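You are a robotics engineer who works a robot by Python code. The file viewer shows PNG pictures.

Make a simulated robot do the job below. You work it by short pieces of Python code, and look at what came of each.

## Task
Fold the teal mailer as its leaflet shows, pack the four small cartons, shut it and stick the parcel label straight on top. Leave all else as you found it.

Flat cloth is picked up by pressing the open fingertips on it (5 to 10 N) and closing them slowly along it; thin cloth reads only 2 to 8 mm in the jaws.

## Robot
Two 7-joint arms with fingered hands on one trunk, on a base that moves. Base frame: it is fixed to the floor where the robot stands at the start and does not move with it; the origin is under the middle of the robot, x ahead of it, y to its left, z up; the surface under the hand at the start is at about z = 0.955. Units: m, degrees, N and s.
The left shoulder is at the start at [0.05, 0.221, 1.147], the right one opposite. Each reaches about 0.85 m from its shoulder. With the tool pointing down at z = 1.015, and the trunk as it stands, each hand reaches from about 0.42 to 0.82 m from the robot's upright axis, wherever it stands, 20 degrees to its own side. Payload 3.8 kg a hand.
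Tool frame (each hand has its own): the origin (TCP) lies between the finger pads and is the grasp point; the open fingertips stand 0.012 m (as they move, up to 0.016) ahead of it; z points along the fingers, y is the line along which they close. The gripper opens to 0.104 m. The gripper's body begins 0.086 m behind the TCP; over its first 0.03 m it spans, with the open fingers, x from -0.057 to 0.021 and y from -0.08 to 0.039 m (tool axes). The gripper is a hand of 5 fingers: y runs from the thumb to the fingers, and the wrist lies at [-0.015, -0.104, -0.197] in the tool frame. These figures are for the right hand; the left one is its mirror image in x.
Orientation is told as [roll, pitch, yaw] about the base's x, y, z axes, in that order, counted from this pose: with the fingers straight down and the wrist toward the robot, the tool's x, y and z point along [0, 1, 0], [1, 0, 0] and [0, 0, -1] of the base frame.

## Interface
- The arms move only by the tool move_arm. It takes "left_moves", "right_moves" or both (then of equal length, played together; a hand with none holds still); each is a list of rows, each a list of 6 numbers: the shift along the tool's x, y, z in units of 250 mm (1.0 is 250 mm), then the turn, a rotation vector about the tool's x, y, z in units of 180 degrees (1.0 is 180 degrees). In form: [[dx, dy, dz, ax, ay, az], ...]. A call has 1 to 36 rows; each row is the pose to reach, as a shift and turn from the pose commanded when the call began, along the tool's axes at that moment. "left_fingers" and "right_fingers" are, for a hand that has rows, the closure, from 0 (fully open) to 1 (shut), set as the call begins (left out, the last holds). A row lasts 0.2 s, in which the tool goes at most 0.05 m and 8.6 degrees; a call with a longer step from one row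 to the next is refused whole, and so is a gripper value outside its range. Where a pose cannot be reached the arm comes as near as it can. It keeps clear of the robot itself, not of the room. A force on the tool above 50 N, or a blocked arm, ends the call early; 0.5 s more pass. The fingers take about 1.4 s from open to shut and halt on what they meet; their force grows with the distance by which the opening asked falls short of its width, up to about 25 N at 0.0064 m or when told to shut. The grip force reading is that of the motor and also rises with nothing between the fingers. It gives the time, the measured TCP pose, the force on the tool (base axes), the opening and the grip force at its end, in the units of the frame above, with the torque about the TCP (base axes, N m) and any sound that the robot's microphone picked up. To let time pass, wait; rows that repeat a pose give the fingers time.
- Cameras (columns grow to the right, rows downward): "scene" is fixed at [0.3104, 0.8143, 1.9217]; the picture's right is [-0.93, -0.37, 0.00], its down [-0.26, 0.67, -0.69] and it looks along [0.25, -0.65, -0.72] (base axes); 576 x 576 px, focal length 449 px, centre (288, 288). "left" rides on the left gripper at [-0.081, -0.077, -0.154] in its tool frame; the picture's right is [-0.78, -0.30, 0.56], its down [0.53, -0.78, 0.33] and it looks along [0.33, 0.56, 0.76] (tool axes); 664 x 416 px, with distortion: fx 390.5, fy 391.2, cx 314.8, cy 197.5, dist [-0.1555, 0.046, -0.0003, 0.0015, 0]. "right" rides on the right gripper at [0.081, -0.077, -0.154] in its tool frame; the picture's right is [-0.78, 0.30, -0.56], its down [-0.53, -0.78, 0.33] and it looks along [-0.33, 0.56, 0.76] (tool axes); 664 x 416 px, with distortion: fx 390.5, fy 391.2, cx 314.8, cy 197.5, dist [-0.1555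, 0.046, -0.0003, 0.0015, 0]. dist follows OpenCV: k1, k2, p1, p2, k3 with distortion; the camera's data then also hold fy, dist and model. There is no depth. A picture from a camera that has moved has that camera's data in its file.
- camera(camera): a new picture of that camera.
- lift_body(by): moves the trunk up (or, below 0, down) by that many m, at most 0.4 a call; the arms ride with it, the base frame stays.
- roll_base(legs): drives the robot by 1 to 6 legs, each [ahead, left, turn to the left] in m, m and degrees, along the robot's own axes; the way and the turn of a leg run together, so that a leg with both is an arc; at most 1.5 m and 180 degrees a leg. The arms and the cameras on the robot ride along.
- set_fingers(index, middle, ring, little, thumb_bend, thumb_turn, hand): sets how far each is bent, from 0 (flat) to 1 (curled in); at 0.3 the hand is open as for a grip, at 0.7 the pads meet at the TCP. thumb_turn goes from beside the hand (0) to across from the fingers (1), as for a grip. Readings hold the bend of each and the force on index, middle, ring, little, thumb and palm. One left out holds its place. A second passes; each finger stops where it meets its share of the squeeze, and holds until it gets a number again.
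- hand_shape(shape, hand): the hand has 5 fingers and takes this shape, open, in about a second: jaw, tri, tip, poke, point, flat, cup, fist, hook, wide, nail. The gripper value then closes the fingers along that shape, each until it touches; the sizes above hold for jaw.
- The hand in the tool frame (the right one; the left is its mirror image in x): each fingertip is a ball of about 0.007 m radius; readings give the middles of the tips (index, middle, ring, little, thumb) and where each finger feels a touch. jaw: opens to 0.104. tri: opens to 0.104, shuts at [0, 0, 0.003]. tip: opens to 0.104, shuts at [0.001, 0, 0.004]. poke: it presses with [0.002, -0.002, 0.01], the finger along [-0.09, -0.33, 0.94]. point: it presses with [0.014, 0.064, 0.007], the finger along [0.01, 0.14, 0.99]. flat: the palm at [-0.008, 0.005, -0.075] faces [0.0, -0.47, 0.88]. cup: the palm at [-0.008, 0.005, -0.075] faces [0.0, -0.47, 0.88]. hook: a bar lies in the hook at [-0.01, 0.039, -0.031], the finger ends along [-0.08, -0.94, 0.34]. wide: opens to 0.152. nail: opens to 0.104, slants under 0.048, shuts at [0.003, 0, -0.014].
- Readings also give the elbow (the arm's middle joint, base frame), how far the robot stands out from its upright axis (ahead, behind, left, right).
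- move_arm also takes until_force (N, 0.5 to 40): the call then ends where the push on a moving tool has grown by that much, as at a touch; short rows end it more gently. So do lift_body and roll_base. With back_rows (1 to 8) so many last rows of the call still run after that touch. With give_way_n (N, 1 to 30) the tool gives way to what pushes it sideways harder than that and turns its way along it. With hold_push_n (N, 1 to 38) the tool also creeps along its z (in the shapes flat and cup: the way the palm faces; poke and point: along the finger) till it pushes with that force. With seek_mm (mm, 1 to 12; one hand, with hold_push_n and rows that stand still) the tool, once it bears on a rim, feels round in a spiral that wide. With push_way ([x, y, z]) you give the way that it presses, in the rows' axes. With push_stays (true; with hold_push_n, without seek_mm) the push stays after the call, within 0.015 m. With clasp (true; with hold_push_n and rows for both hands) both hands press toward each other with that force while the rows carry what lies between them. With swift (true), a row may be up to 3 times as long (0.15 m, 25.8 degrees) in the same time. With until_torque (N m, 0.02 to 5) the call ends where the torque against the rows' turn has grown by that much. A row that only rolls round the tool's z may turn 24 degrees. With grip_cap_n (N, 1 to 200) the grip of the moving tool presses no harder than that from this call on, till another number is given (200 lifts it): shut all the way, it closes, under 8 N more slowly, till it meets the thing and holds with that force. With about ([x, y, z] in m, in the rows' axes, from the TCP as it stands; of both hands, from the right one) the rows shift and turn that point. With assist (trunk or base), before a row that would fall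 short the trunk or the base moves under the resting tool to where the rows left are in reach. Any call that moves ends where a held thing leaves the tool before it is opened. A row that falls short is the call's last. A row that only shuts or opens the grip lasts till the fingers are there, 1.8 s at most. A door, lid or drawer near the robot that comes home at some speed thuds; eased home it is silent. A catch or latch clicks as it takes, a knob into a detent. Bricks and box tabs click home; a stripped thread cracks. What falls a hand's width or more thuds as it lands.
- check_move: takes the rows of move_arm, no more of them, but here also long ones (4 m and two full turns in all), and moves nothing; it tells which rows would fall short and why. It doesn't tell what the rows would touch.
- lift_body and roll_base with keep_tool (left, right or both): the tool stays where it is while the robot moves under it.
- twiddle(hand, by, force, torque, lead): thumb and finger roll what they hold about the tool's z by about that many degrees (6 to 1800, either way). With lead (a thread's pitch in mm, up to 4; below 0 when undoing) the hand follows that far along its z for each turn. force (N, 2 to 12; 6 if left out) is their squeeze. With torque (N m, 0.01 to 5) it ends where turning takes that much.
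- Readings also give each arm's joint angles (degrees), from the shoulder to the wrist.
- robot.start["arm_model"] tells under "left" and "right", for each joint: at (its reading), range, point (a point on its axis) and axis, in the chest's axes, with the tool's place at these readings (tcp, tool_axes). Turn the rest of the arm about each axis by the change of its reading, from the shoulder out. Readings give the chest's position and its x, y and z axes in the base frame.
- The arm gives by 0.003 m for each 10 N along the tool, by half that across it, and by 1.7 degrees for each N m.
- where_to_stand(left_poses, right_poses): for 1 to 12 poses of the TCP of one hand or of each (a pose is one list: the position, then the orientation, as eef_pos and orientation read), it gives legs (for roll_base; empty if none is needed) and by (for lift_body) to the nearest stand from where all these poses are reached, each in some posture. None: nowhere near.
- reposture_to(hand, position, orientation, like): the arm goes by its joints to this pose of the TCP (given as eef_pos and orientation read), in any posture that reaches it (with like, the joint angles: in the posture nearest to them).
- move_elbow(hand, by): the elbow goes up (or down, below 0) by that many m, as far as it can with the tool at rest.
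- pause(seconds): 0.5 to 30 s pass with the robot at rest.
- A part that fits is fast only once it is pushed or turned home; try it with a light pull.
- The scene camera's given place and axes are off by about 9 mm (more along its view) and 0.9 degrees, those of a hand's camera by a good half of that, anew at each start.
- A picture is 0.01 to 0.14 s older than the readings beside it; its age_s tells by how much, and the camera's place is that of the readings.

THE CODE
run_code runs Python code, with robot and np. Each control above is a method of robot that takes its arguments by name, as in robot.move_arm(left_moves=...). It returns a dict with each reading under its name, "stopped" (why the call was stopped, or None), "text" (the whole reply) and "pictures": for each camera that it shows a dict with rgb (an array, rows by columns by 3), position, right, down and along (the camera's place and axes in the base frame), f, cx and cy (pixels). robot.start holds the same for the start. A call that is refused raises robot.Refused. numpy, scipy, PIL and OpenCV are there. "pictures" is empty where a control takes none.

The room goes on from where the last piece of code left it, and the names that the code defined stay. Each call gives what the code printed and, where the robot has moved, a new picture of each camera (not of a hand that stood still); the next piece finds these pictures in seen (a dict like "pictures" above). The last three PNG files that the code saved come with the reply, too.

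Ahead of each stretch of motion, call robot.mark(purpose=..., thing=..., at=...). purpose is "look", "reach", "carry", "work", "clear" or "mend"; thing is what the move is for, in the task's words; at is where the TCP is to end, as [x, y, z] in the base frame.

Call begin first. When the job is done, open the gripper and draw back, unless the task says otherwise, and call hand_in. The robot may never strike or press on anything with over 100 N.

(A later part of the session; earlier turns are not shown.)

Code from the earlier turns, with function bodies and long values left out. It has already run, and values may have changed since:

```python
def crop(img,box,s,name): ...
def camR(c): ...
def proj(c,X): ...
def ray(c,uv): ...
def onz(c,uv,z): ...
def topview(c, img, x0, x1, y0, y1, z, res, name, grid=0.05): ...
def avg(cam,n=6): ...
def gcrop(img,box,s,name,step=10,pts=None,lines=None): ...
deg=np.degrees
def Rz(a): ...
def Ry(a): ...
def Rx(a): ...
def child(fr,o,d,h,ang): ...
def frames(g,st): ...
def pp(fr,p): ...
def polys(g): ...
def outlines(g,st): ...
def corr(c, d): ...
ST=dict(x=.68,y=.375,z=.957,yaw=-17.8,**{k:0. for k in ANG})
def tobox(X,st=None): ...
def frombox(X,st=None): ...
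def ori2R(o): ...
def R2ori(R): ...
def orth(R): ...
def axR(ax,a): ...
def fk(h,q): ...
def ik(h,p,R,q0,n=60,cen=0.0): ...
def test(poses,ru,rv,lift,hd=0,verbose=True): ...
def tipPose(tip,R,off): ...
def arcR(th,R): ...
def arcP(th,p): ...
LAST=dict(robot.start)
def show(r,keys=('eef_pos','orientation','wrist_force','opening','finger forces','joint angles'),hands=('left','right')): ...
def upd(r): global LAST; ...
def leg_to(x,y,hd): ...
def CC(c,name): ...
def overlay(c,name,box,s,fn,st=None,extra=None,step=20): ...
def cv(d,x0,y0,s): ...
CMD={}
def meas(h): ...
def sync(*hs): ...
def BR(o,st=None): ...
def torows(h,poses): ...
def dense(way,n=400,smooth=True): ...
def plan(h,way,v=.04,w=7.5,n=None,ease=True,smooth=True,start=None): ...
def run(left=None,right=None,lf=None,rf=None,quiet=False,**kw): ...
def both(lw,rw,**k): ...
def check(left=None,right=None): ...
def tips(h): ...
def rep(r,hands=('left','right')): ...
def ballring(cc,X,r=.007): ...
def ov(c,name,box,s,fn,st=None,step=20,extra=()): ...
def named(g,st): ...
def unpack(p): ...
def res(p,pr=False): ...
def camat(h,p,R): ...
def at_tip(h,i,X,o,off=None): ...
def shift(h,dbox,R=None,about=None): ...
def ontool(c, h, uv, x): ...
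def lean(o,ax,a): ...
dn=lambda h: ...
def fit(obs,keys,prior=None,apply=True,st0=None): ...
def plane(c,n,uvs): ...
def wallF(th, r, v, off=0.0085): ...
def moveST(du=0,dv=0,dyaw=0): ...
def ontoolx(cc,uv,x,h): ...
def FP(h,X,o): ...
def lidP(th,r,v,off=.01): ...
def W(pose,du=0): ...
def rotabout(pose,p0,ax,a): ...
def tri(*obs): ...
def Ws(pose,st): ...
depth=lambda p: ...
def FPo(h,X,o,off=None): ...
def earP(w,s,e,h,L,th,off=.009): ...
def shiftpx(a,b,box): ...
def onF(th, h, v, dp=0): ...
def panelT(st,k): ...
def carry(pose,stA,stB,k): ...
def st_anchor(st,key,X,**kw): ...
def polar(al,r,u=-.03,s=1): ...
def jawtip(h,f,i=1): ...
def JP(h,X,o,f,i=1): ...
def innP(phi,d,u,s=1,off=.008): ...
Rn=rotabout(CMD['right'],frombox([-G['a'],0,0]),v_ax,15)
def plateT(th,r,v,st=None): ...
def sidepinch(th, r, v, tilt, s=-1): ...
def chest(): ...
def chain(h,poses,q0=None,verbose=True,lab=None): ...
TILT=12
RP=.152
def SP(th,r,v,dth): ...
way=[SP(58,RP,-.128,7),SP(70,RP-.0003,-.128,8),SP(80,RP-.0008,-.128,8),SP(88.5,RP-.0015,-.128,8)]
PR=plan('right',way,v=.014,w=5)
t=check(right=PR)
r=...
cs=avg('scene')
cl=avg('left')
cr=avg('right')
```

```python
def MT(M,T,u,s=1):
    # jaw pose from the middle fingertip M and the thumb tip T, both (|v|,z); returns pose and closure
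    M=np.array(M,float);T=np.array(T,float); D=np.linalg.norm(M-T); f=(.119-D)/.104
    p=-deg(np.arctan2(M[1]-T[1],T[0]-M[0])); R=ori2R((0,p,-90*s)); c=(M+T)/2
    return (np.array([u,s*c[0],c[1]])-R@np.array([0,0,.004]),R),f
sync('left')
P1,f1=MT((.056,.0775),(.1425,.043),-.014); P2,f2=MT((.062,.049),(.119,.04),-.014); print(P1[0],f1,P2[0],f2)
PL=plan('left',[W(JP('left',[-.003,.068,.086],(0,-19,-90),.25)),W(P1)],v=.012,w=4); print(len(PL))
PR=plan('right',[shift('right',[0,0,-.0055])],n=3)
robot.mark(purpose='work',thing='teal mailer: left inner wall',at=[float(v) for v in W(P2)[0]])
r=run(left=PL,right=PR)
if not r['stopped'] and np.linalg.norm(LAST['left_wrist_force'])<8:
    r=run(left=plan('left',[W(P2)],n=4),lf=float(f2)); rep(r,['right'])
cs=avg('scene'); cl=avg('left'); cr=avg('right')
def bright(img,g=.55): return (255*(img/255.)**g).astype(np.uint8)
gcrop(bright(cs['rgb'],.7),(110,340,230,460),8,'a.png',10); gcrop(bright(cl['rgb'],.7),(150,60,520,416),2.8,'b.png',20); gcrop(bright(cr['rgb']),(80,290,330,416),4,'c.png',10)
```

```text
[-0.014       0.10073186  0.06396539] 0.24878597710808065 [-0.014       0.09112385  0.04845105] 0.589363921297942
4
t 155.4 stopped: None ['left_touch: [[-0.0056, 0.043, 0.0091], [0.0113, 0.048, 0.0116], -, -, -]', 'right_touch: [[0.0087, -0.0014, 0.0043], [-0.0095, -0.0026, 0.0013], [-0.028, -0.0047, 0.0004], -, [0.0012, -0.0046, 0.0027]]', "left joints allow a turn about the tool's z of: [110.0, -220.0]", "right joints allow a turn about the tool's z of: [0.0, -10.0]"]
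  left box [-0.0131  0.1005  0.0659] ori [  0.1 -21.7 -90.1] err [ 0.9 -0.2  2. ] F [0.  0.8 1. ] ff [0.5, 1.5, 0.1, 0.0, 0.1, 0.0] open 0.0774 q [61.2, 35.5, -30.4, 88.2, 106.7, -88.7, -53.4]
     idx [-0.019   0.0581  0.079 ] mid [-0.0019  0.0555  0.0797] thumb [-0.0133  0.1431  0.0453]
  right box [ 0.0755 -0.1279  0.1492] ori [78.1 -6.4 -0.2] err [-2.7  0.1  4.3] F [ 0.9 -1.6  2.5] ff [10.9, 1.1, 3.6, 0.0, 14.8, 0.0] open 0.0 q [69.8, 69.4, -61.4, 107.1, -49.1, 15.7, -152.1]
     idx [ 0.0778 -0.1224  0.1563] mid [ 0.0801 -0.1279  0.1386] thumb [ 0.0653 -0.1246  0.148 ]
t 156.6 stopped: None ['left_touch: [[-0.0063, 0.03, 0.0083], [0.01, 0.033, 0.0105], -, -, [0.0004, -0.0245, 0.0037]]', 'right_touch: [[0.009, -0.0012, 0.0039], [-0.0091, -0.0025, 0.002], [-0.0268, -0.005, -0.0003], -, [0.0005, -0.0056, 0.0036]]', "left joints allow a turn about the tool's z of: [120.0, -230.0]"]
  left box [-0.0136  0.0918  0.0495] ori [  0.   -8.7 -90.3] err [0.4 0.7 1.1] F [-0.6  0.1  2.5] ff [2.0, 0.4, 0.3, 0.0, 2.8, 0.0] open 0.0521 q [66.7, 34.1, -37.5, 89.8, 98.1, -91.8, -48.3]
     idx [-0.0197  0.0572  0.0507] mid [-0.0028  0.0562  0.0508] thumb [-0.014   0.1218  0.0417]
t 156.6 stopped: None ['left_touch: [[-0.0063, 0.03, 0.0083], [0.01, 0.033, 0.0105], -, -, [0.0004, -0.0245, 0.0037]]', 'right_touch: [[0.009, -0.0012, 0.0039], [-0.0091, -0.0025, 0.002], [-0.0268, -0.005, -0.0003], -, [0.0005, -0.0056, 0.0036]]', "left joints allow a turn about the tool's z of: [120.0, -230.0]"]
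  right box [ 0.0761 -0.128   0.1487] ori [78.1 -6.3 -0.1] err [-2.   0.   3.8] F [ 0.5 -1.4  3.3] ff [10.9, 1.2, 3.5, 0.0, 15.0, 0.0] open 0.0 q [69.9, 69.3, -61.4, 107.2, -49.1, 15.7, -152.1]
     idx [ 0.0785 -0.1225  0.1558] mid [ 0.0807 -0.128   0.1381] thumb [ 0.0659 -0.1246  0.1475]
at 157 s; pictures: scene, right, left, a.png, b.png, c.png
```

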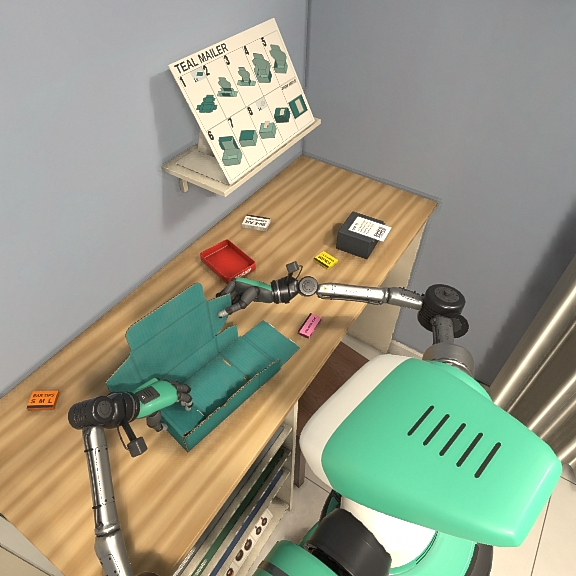

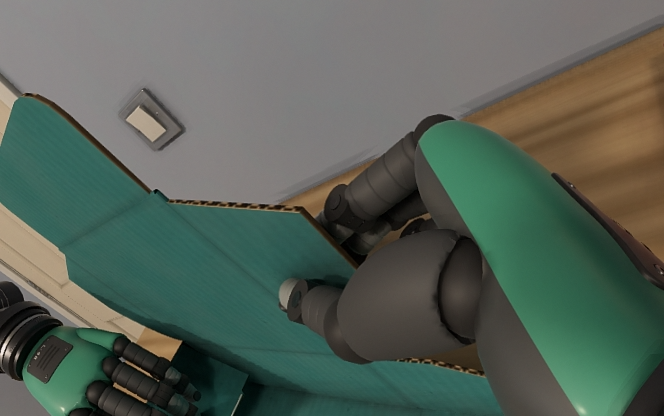

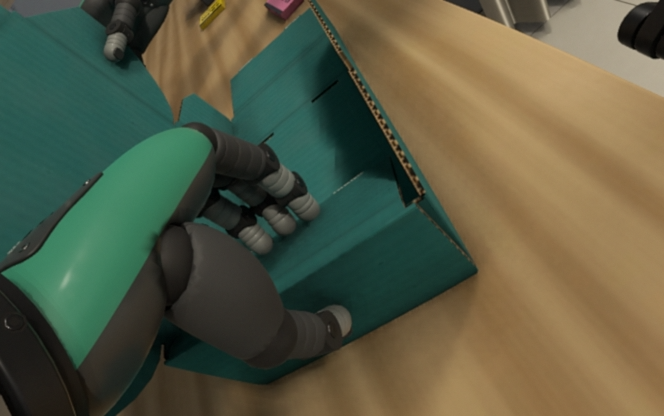

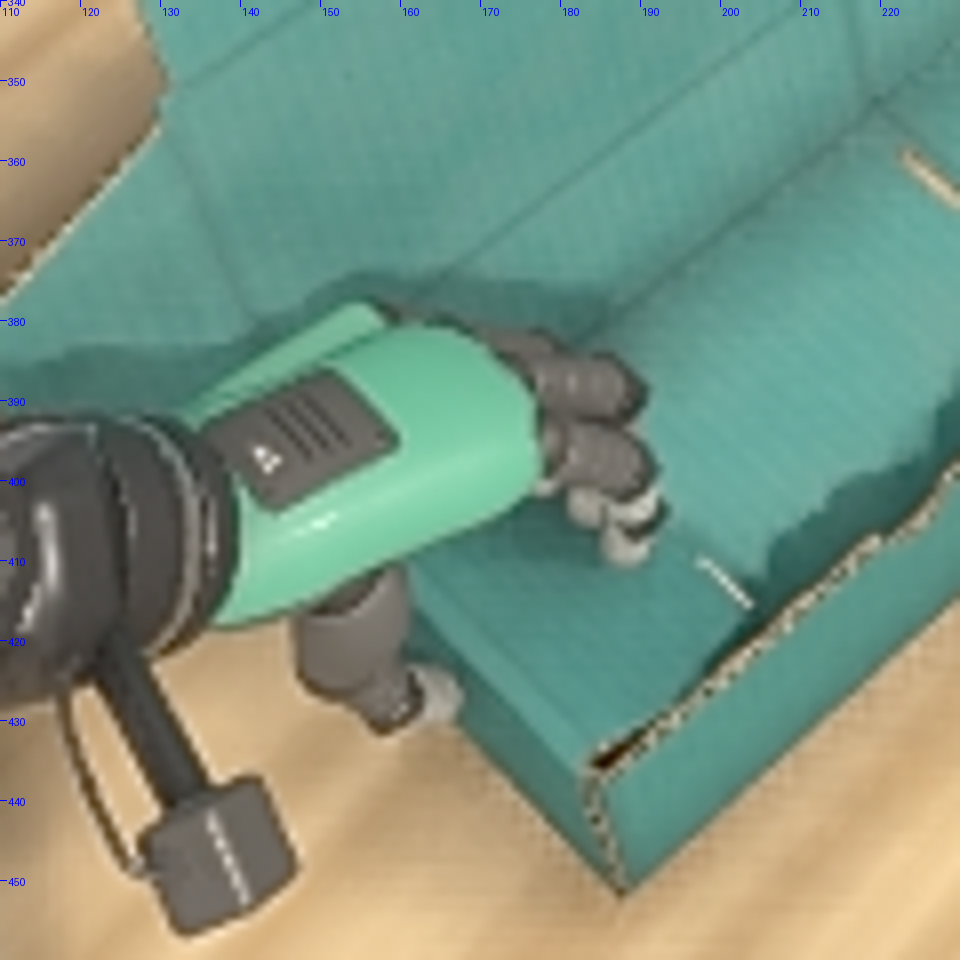

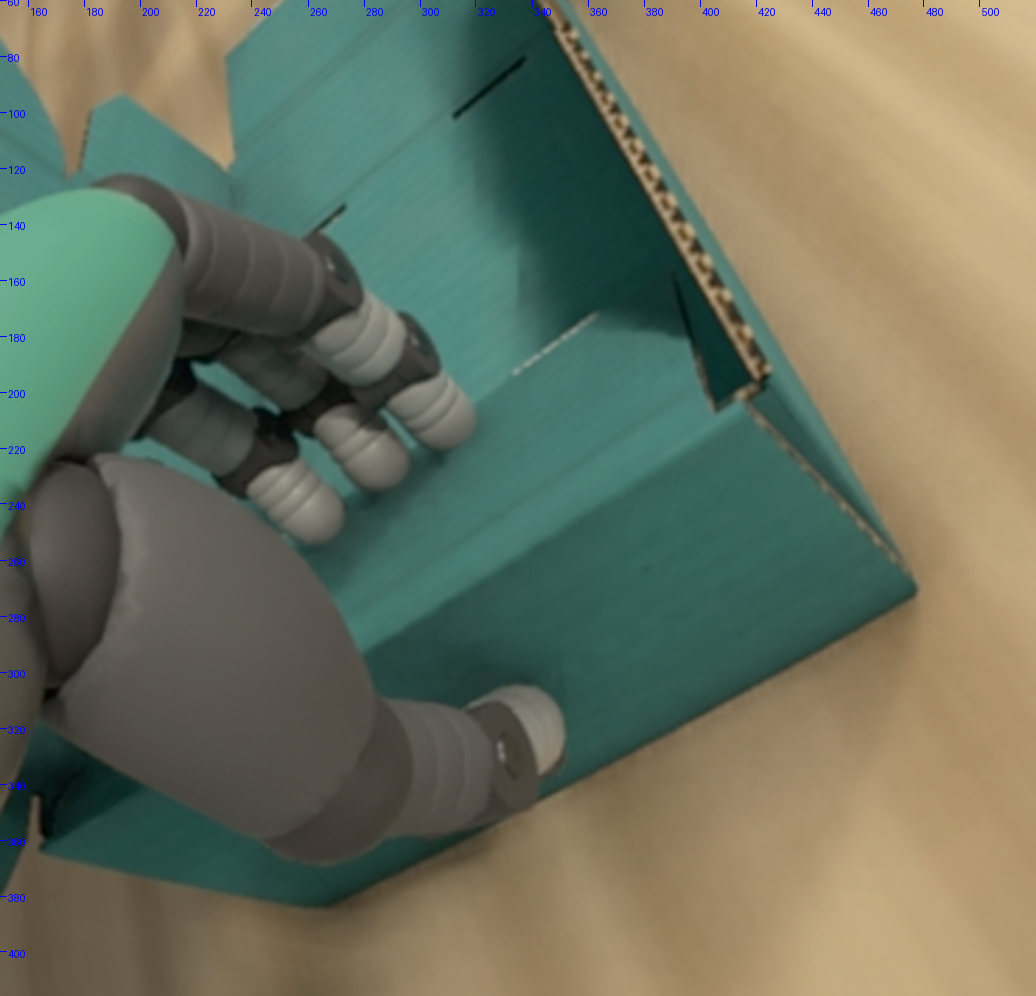

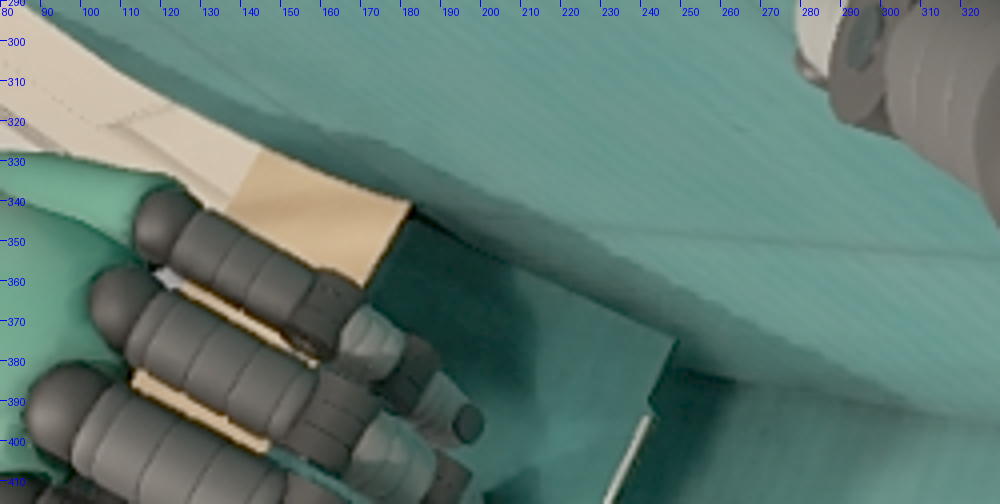

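```python
P3,f3=MT((.079,.033),(.119,.033),-.014); P4,f4=MT((.096,.025),(.1185,.025),-.014); print(P3[0],P4[0])
PL=plan('left',[W(P3),W(P4)],n=5,ease=False)
robot.mark(purpose='work',thing='teal mailer: left inner wall and its tabs',at=[float(v) for v in PL[-1][0]])
r=run(left=PL+[PL[-1]],lf=1,grip_cap_n=200); rep(r,['right']); print(r['text'])
cs=avg('scene'); cl=avg('left'); cr=avg('right')
gcrop(bright(cs['rgb'],.7),(110,340,230,460),8,'a.png',10); gcrop(bright(cl['rgb'],.7),(150,60,520,416),2.8,'b.png',20); gcrop(bright(cr['rgb']),(80,290,330,416),4,'c.png',10)
```

```text
[-0.014  0.099  0.037] [-0.014    0.10725  0.029  ]
t 158.6 stopped: None ['left_touch: [[-0.0059, 0.0165, 0.0052], [0.0112, 0.0171, 0.0052], [0.0265, 0.0147, 0.0018], -, [0.0002, -0.0083, 0.001]]', 'right_touch: [[0.008, -0.0008, 0.0037], [-0.0097, -0.0032, 0.0032], [-0.0273, -0.0053, 0.0003], -, [0.0011, -0.0053, 0.0026]]', "left joints allow a turn about the tool's z of: [120.0, -230.0]"]
  left box [-0.0139  0.1065  0.0321] ori [  0.2   0.2 -90.2] err [ 0.1 -0.7  3.1] F [ 0.6 -0.9  6.1] ff [7.9, 2.1, 0.3, 0.1, 9.4, 0.0] open 0.0289 q [69.3, 35.3, -42.5, 90.3, 93.8, -94.0, -47.7]
     idx [-0.0196  0.0858  0.0291] mid [-0.0034  0.0838  0.0289] thumb [-0.015   0.12    0.0309]
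t 158.6 stopped: None ['left_touch: [[-0.0059, 0.0165, 0.0052], [0.0112, 0.0171, 0.0052], [0.0265, 0.0147, 0.0018], -, [0.0002, -0.0083, 0.001]]', 'right_touch: [[0.008, -0.0008, 0.0037], [-0.0097, -0.0032, 0.0032], [-0.0273, -0.0053, 0.0003], -, [0.0011, -0.0053, 0.0026]]', "left joints allow a turn about the tool's z of: [120.0, -230.0]"]
  right box [ 0.0759 -0.1279  0.1486] ori [78.1 -6.3 -0.2] err [-2.2  0.1  3.7] F [-0.2 -0.2  2.7] ff [11.0, 1.2, 3.1, 0.0, 14.8, 0.0] open 0.0 q [69.6, 69.2, -61.4, 107.1, -49.0, 15.6, -152.2]
     idx [ 0.0782 -0.1224  0.1557] mid [ 0.0805 -0.1279  0.138 ] thumb [ 0.0657 -0.1245  0.1474]
time_s: 158.6
left_eef_pos: [0.7057, 0.4785, 0.9894]
left_orientation: [0.2, 0.2, -111.9]
left_wrist_force: [0.2, -1.1, 6.1]
left_moment: [-0.04, 0.05, 0.05]
left_opening: 0.0289
left_grip_force: 17.4
left_shape: jaw
left_bend: [0.6, 0.59, 0.6, 0.61, 0.61, 1.0]
left_finger forces: [7.9, 2.1, 0.3, 0.1, 9.4, 0.0]
left_fingertips: [[-0.0056, 0.0208, 0.0029], [0.0106, 0.0227, 0.0032], [0.0274, 0.0207, 0.0004], [0.0433, 0.0207, -0.012], [-0.0011, -0.0135, 0.0013]]
left_touch: [[-0.0059, 0.0165, 0.0052], [0.0112, 0.0171, 0.0052], [0.0265, 0.0147, 0.0018], -, [0.0002, -0.0083, 0.001]]
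left_joint angles: [69.3, 35.3, -42.5, 90.3, 93.8, -94.0, -47.7]
left_elbow: [0.5691, 0.8009, 1.0444]
right_eef_pos: [0.7023, 0.2275, 1.1059]
right_orientation: [78.1, -6.3, -21.9]
right_wrist_force: [-0.3, -0.1, 2.7]
right_moment: [0.04, 0.0, 0.01]
right_opening: 0.0
right_grip_force: 13.9
right_shape: jaw
right_bend: [0.7, 0.72, 0.72, 0.72, 0.69, 1.0]
right_finger forces: [11.0, 1.2, 3.1, 0.0, 14.8, 0.0]
right_fingertips: [[0.0078, 0.0031, 0.004], [-0.0108, 0.0034, 0.0023], [-0.0264, 0.0003, -0.0003], [-0.0428, 0.0007, -0.0117], [0.0006, -0.0103, 0.0033]]
right_touch: [[0.008, -0.0008, 0.0037], [-0.0097, -0.0032, 0.0032], [-0.0273, -0.0053, 0.0003], -, [0.0011, -0.0053, 0.0026]]
right_joint angles: [69.6, 69.2, -61.4, 107.1, -49.0, 15.6, -152.2]
right_elbow: [0.2118, 0.0126, 1.0997]
left joints allow a turn about the tool's z of: [120.0, -230.0]
trunk travel left (down, up): [-0.226, 0.23]
robot x, y, heading: [0.1926, 0.5268, -17.1]
stands out: [0.62, 0.352, 0.453, 0.558]
chest position: [0.2017, 0.5232, 1.1534]
chest axes: [[0.9464, -0.2915, -0.1394], [0.2944, 0.9557, 0.0002], [0.1331, -0.0413, 0.9902]]
at 159 s; pictures: scene, left, a.png, b.png, c.png
```

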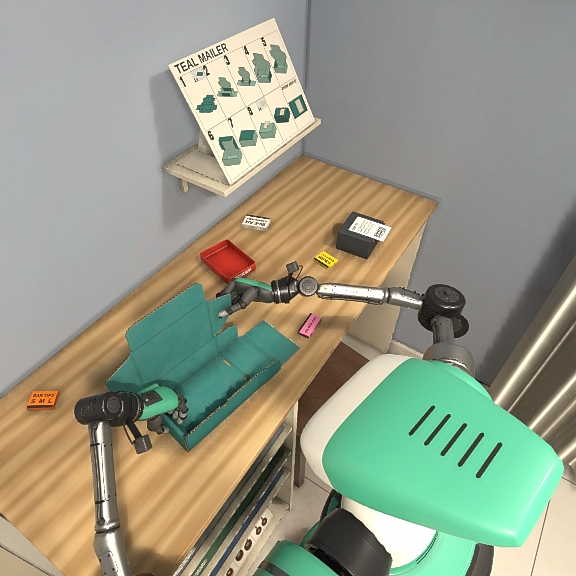

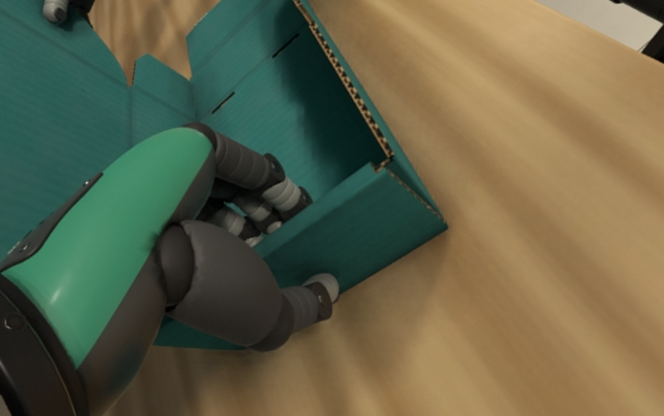

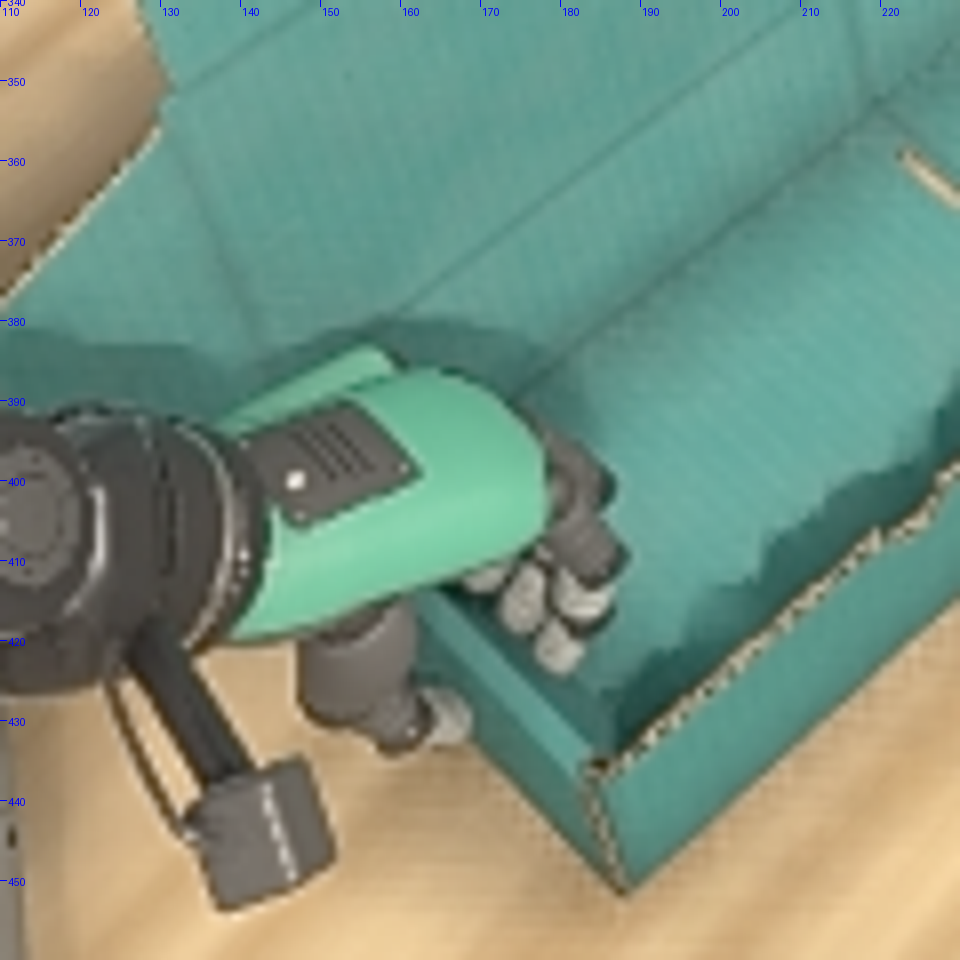

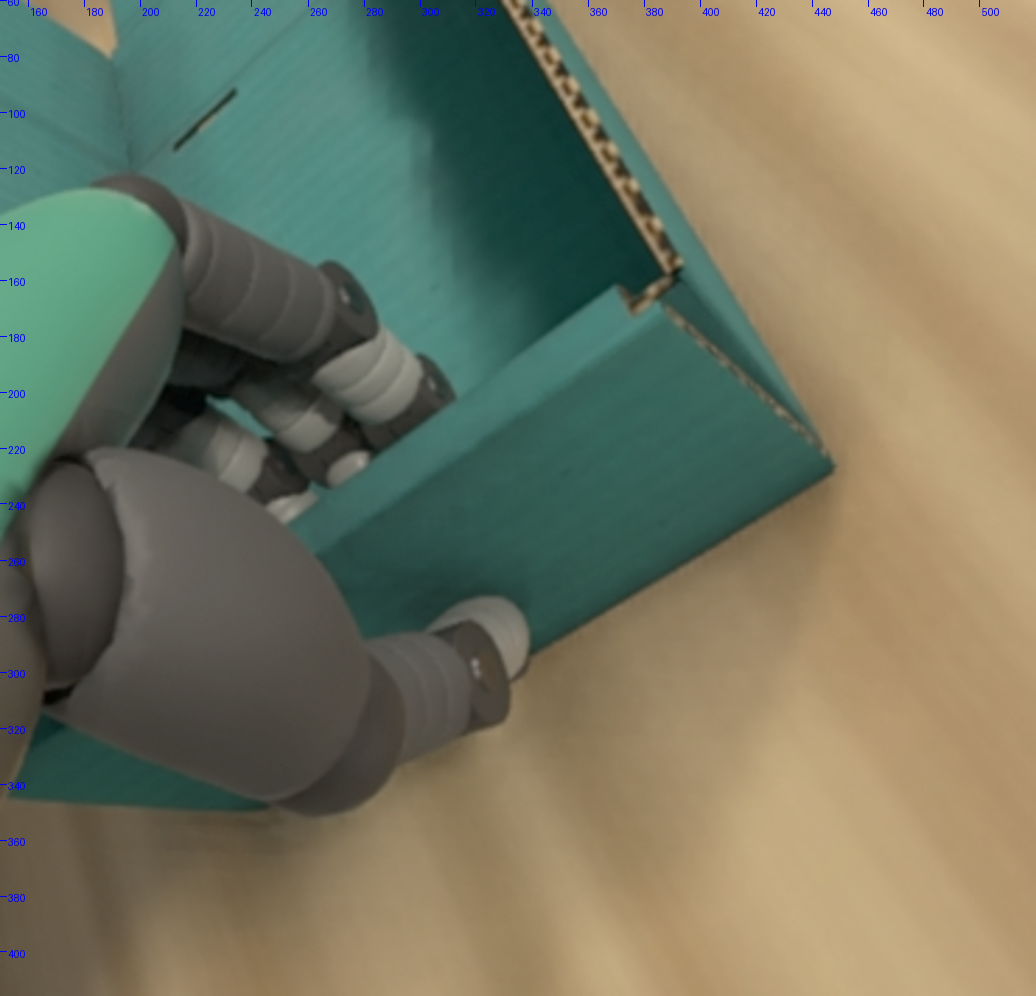

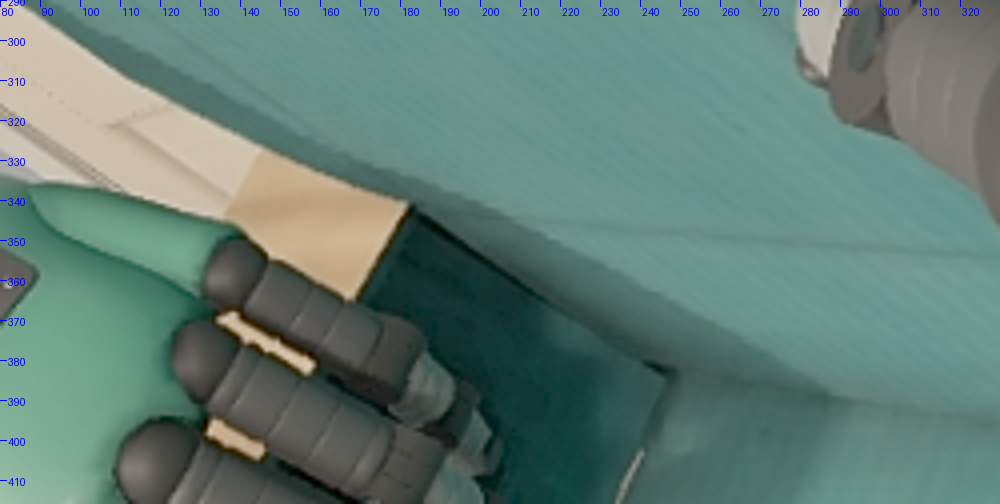

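```python
cs=avg('scene'); cl=avg('left'); cr=avg('right')
ST.update(B=87,F=85,lid=4,sL=100,iL=66,oL=89)
ov({**cs,'rgb':bright(cs['rgb'],.7)},'scene',(110,340,230,460),8,'a.png'); ov({**cl,'rgb':bright(cl['rgb'],.7)},'left',(250,100,480,300),4.5,'b.png'); ov({**cr,'rgb':bright(cr['rgb'])},'right',(130,310,300,416),6,'c.png')
```

```text
at 159 s; pictures: a.png, b.png, c.png
```

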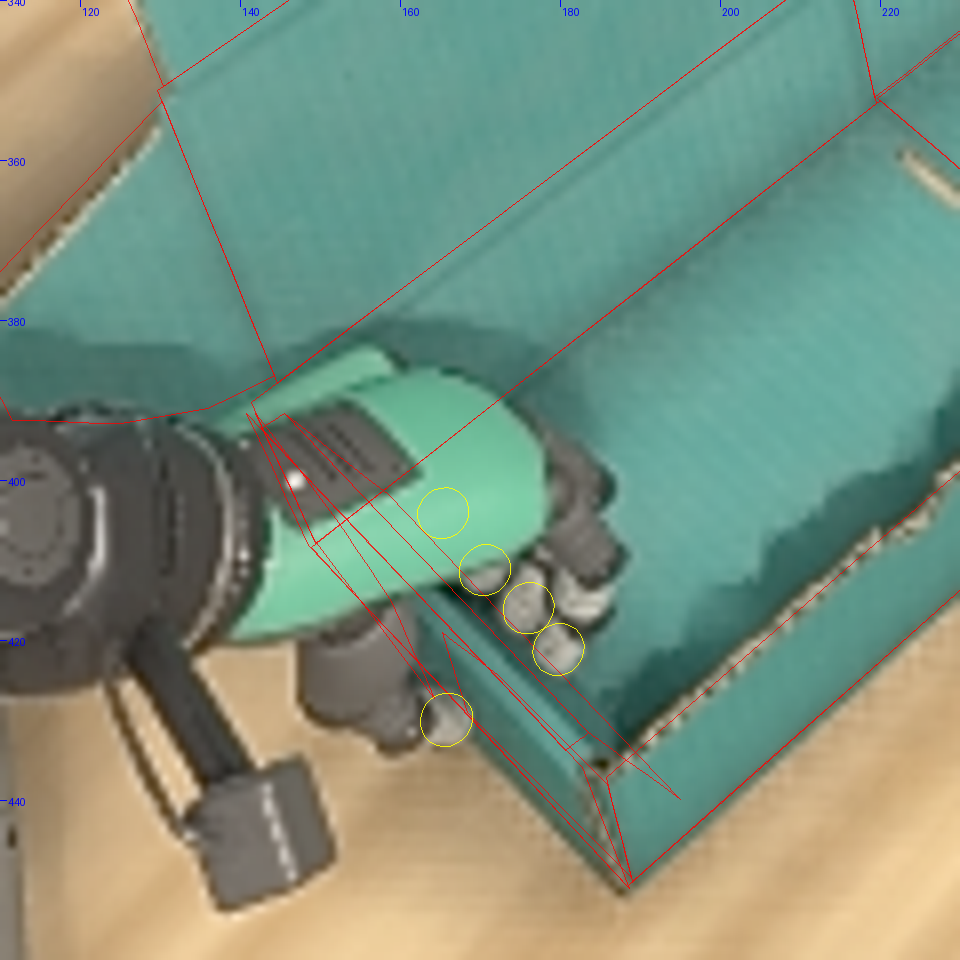

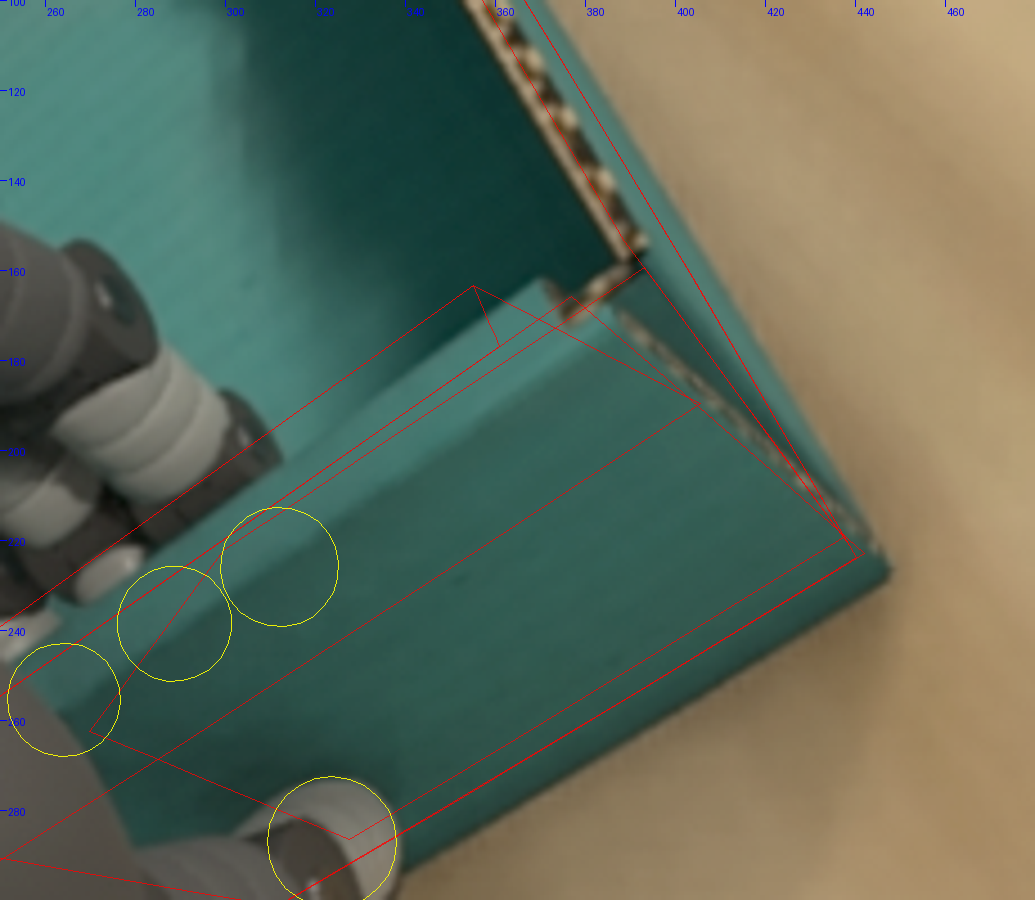

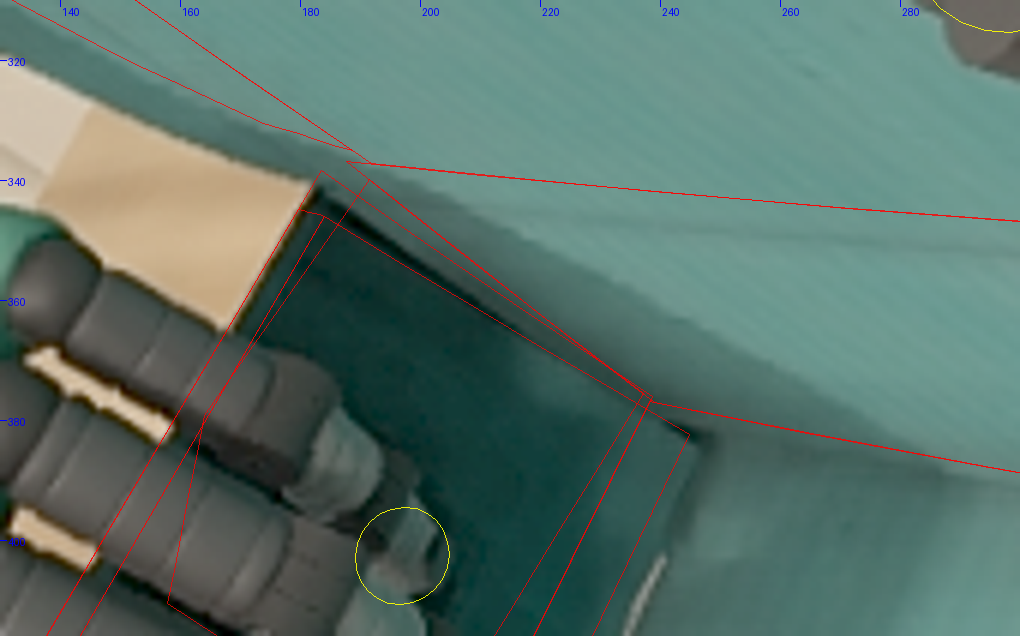

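```python
p0=tobox(CMD['left'][0]); print(p0)
PL=plan('left',[W((p0+[0,.002,.001],ori2R((0,-10,-90))))],n=4,ease=False)
robot.mark(purpose='work',thing='teal mailer: left inner wall and its tabs',at=[float(v) for v in PL[-1][0]])
r=run(left=PL+[PL[-1]],lf=1); print(LAST['left_grip_force'],LAST['left_fingertips'],LAST['left_moment'])
```

```text
[-0.014    0.10725  0.029  ]
t 160.3 stopped: None ['left_touch: [[-0.006, 0.0087, 0.0017], [0.0112, 0.007, 0.0006], -, -, [-0.0009, -0.0029, 0.001]]', 'right_touch: [[0.0078, -0.0016, 0.0039], [-0.0106, -0.0025, 0.0026], [-0.0278, -0.0041, 0.0009], -, [-0.0008, -0.0057, 0.0038]]', "left joints allow a turn about the tool's z of: [120.0, -240.0]"]
  left box [-0.0137  0.1102  0.0298] ori [ -0.1  -9.4 -89.9] err [ 0.3  0.9 -0.2] F [-1.3  4.2  3. ] ff [10.5, 3.1, 0.0, 0.2, 18.3, 0.0] open 0.0146 q [64.2, 36.9, -37.4, 89.6, 99.5, -90.5, -51.8]
     idx [-0.0189  0.0976  0.0277] mid [-0.0022  0.097   0.0303] thumb [-0.0153  0.116   0.0286]
24.8 [[-0.0052, 0.012, 0.0041], [0.0115, 0.0131, 0.0017], [0.0275, 0.0158, -0.0004], [0.0422, 0.014, -0.0118], [-0.0016, -0.006, 0.0002]] [0.05, 0.0, 0.01]
at 160 s; pictures: scene, left
```

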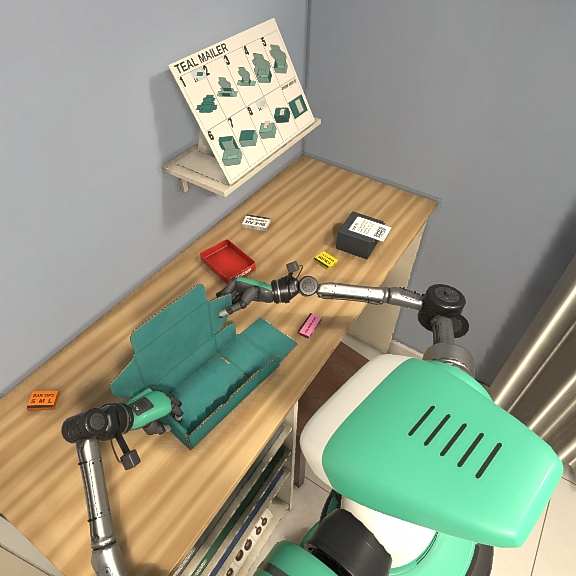

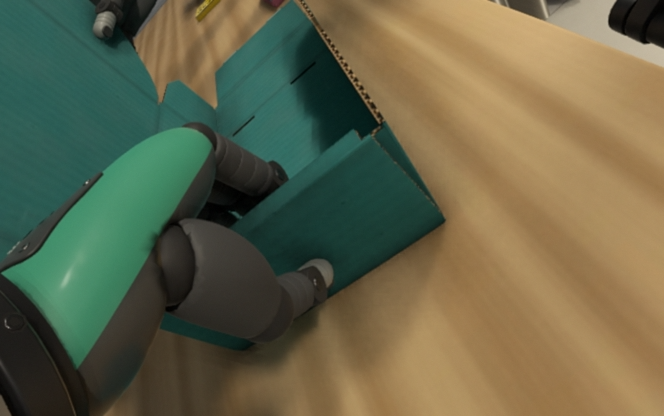

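```python
print([l for l in r['text'].split('\n') if not l.startswith(('left_','right_','chest'))]); rep(r,['right'])
cs=avg('scene'); cl=avg('left'); cr=avg('right')
ov({**cs,'rgb':bright(cs['rgb'],.8)},'scene',(100,270,310,460),4.8,'a.png'); gcrop(bright(cl['rgb'],.7),(250,80,480,300),4.5,'b.png',10); gcrop(bright(cr['rgb']),(100,300,300,416),5,'c.png',10)
```

```text
['time_s: 160.3', "left joints allow a turn about the tool's z of: [120.0, -240.0]", 'trunk travel left (down, up): [-0.226, 0.23]', 'robot x, y, heading: [0.1927, 0.5269, -17.1]', 'stands out: [0.621, 0.352, 0.462, 0.558]']
t 160.3 stopped: None ['left_touch: [[-0.006, 0.0087, 0.0017], [0.0112, 0.007, 0.0006], -, -, [-0.0009, -0.0029, 0.001]]', 'right_touch: [[0.0078, -0.0016, 0.0039], [-0.0106, -0.0025, 0.0026], [-0.0278, -0.0041, 0.0009], -, [-0.0008, -0.0057, 0.0038]]', "left joints allow a turn about the tool's z of: [120.0, -240.0]"]
  right box [ 0.0771 -0.128   0.1493] ori [77.9 -6.5 -0.2] err [-1.  -0.   4.4] F [ 1.5 -3.3  2.4] ff [10.7, 2.4, 3.6, 0.1, 15.3, 0.1] open 0.0 q [69.5, 69.3, -61.2, 107.0, -48.9, 15.7, -152.4]
     idx [ 0.0794 -0.1225  0.1564] mid [ 0.0816 -0.1278  0.14  ] thumb [ 0.0669 -0.1247  0.148 ]
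at 160 s; pictures: a.png, b.png, c.png
```

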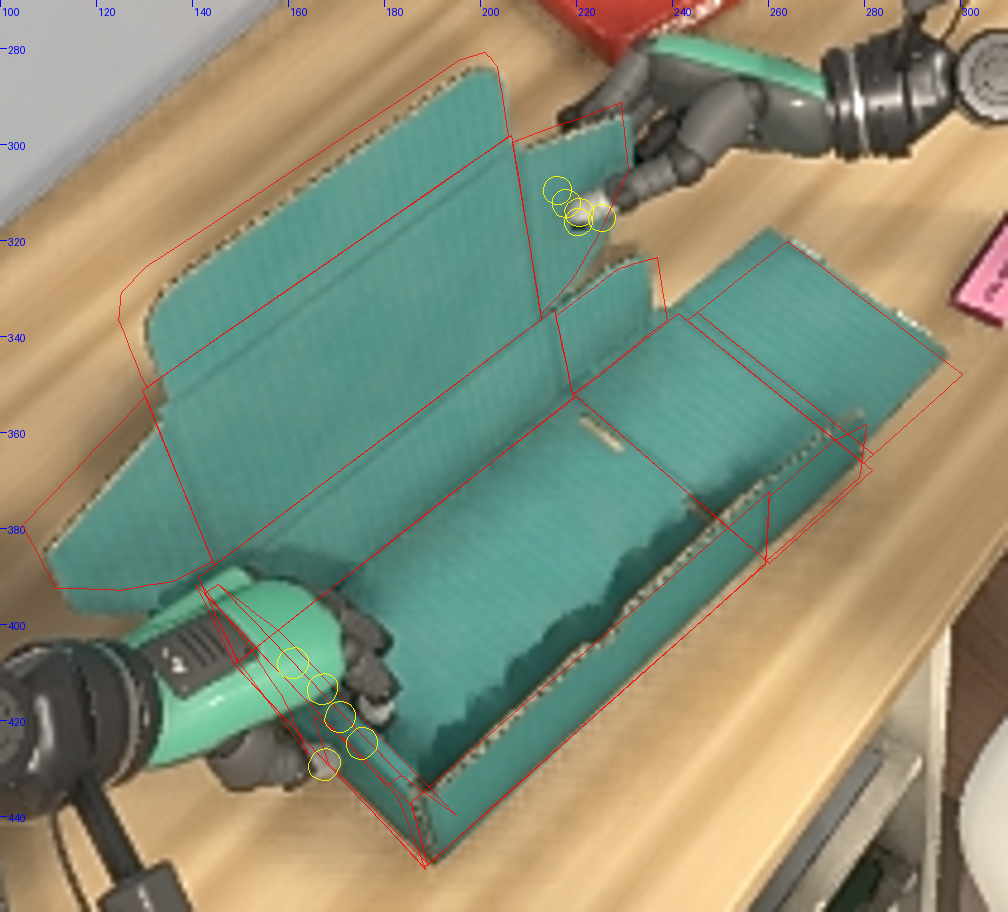

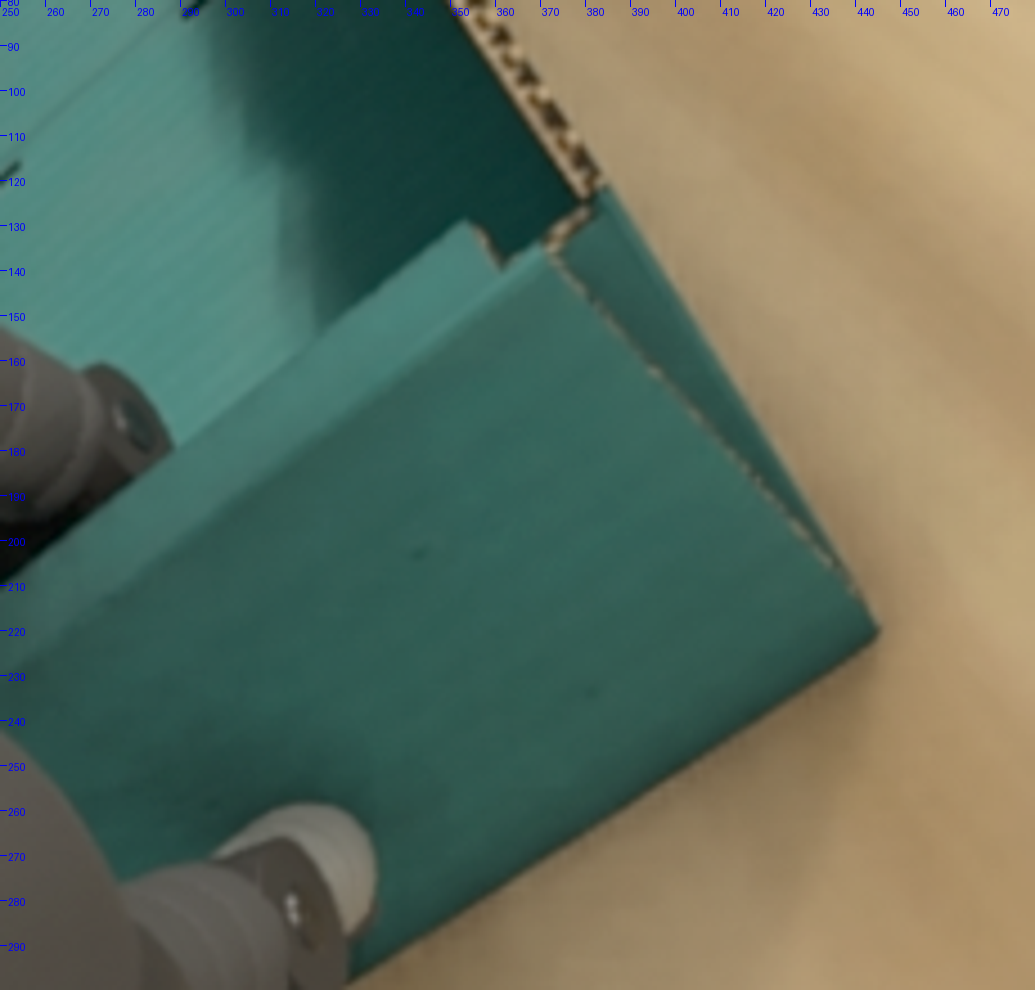

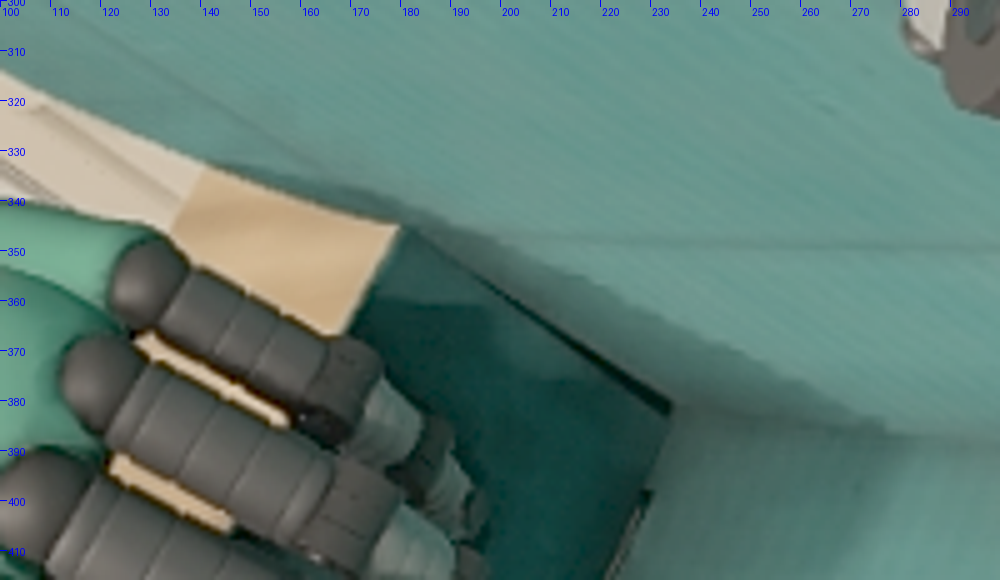

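```python
PL=plan('left',[W((p0+[0,.0035,-.0005],ori2R((0,6,-90))))],n=5,ease=False)
robot.mark(purpose='work',thing='teal mailer: left tabs into their slots',at=[float(v) for v in PL[-1][0]])
r=run(left=PL); print(LAST['left_grip_force'],LAST['left_fingertips'],LAST['left_moment'])
print([l for l in r['text'].split('\n') if not l.startswith(('left_','right_','chest'))]); rep(r,['right'])
cs=avg('scene'); cl=avg('left'); cr=avg('right')
ov({**cs,'rgb':bright(cs['rgb'],.8)},'scene',(100,270,310,460),4.8,'a.png'); gcrop(bright(cl['rgb'],.7),(250,100,480,320),4.5,'b.png',10); gcrop(bright(cr['rgb']),(100,300,300,416),5,'c.png',10)
```

```text
t 161.7 stopped: None ['left_touch: [[-0.0073, 0.008, 0.003], [0.0097, 0.0067, 0.0018], -, -, [-0.0005, -0.0017, -0.0003]]', 'right_touch: [[0.0084, -0.002, 0.0039], [-0.0103, -0.0027, 0.0018], [-0.0268, -0.0038, 0.0004], -, [-0.0003, -0.0043, 0.0033]]', "left joints allow a turn about the tool's z of: [120.0, -220.0]"]
  left box [-0.0124  0.1096  0.0321] ori [  0.3   6.  -89.9] err [ 1.6 -1.1  3.6] F [-0.7 -1.8  5.6] ff [13.3, 5.2, 0.0, 0.1, 16.7, 0.1] open 0.0133 q [72.0, 34.1, -45.0, 90.3, 90.3, -96.8, -45.6]
     idx [-0.0192  0.0981  0.0278] mid [-0.0025  0.0984  0.0287] thumb [-0.0122  0.1169  0.0326]
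24.3 [[-0.0068, 0.0119, 0.0031], [0.0099, 0.0115, 0.0023], [0.0269, 0.0136, -0.0016], [0.0424, 0.0124, -0.0114], [0.0002, -0.0073, 0.0003]] [-0.06, 0.02, 0.02]
['time_s: 161.7', "left joints allow a turn about the tool's z of: [120.0, -220.0]", 'trunk travel left (down, up): [-0.226, 0.23]', 'robot x, y, heading: [0.1927, 0.5268, -17.1]', 'stands out: [0.621, 0.352, 0.447, 0.558]']
t 161.7 stopped: None ['left_touch: [[-0.0073, 0.008, 0.003], [0.0097, 0.0067, 0.0018], -, -, [-0.0005, -0.0017, -0.0003]]', 'right_touch: [[0.0084, -0.002, 0.0039], [-0.0103, -0.0027, 0.0018], [-0.0268, -0.0038, 0.0004], -, [-0.0003, -0.0043, 0.0033]]', "left joints allow a turn about the tool's z of: [120.0, -220.0]"]
  right box [ 0.0766 -0.1277  0.1492] ori [78.1 -6.4 -0.2] err [-1.6  0.3  4.3] F [ 0.8 -1.   3. ] ff [10.3, 1.8, 3.5, 0.0, 15.1, 0.0] open 0.0 q [69.6, 69.2, -61.4, 107.1, -49.1, 15.7, -152.3]
     idx [ 0.0789 -0.1222  0.1563] mid [ 0.081  -0.1274  0.1399] thumb [ 0.0663 -0.1243  0.148 ]
at 162 s; pictures: scene, left, a.png, b.png, c.png
```

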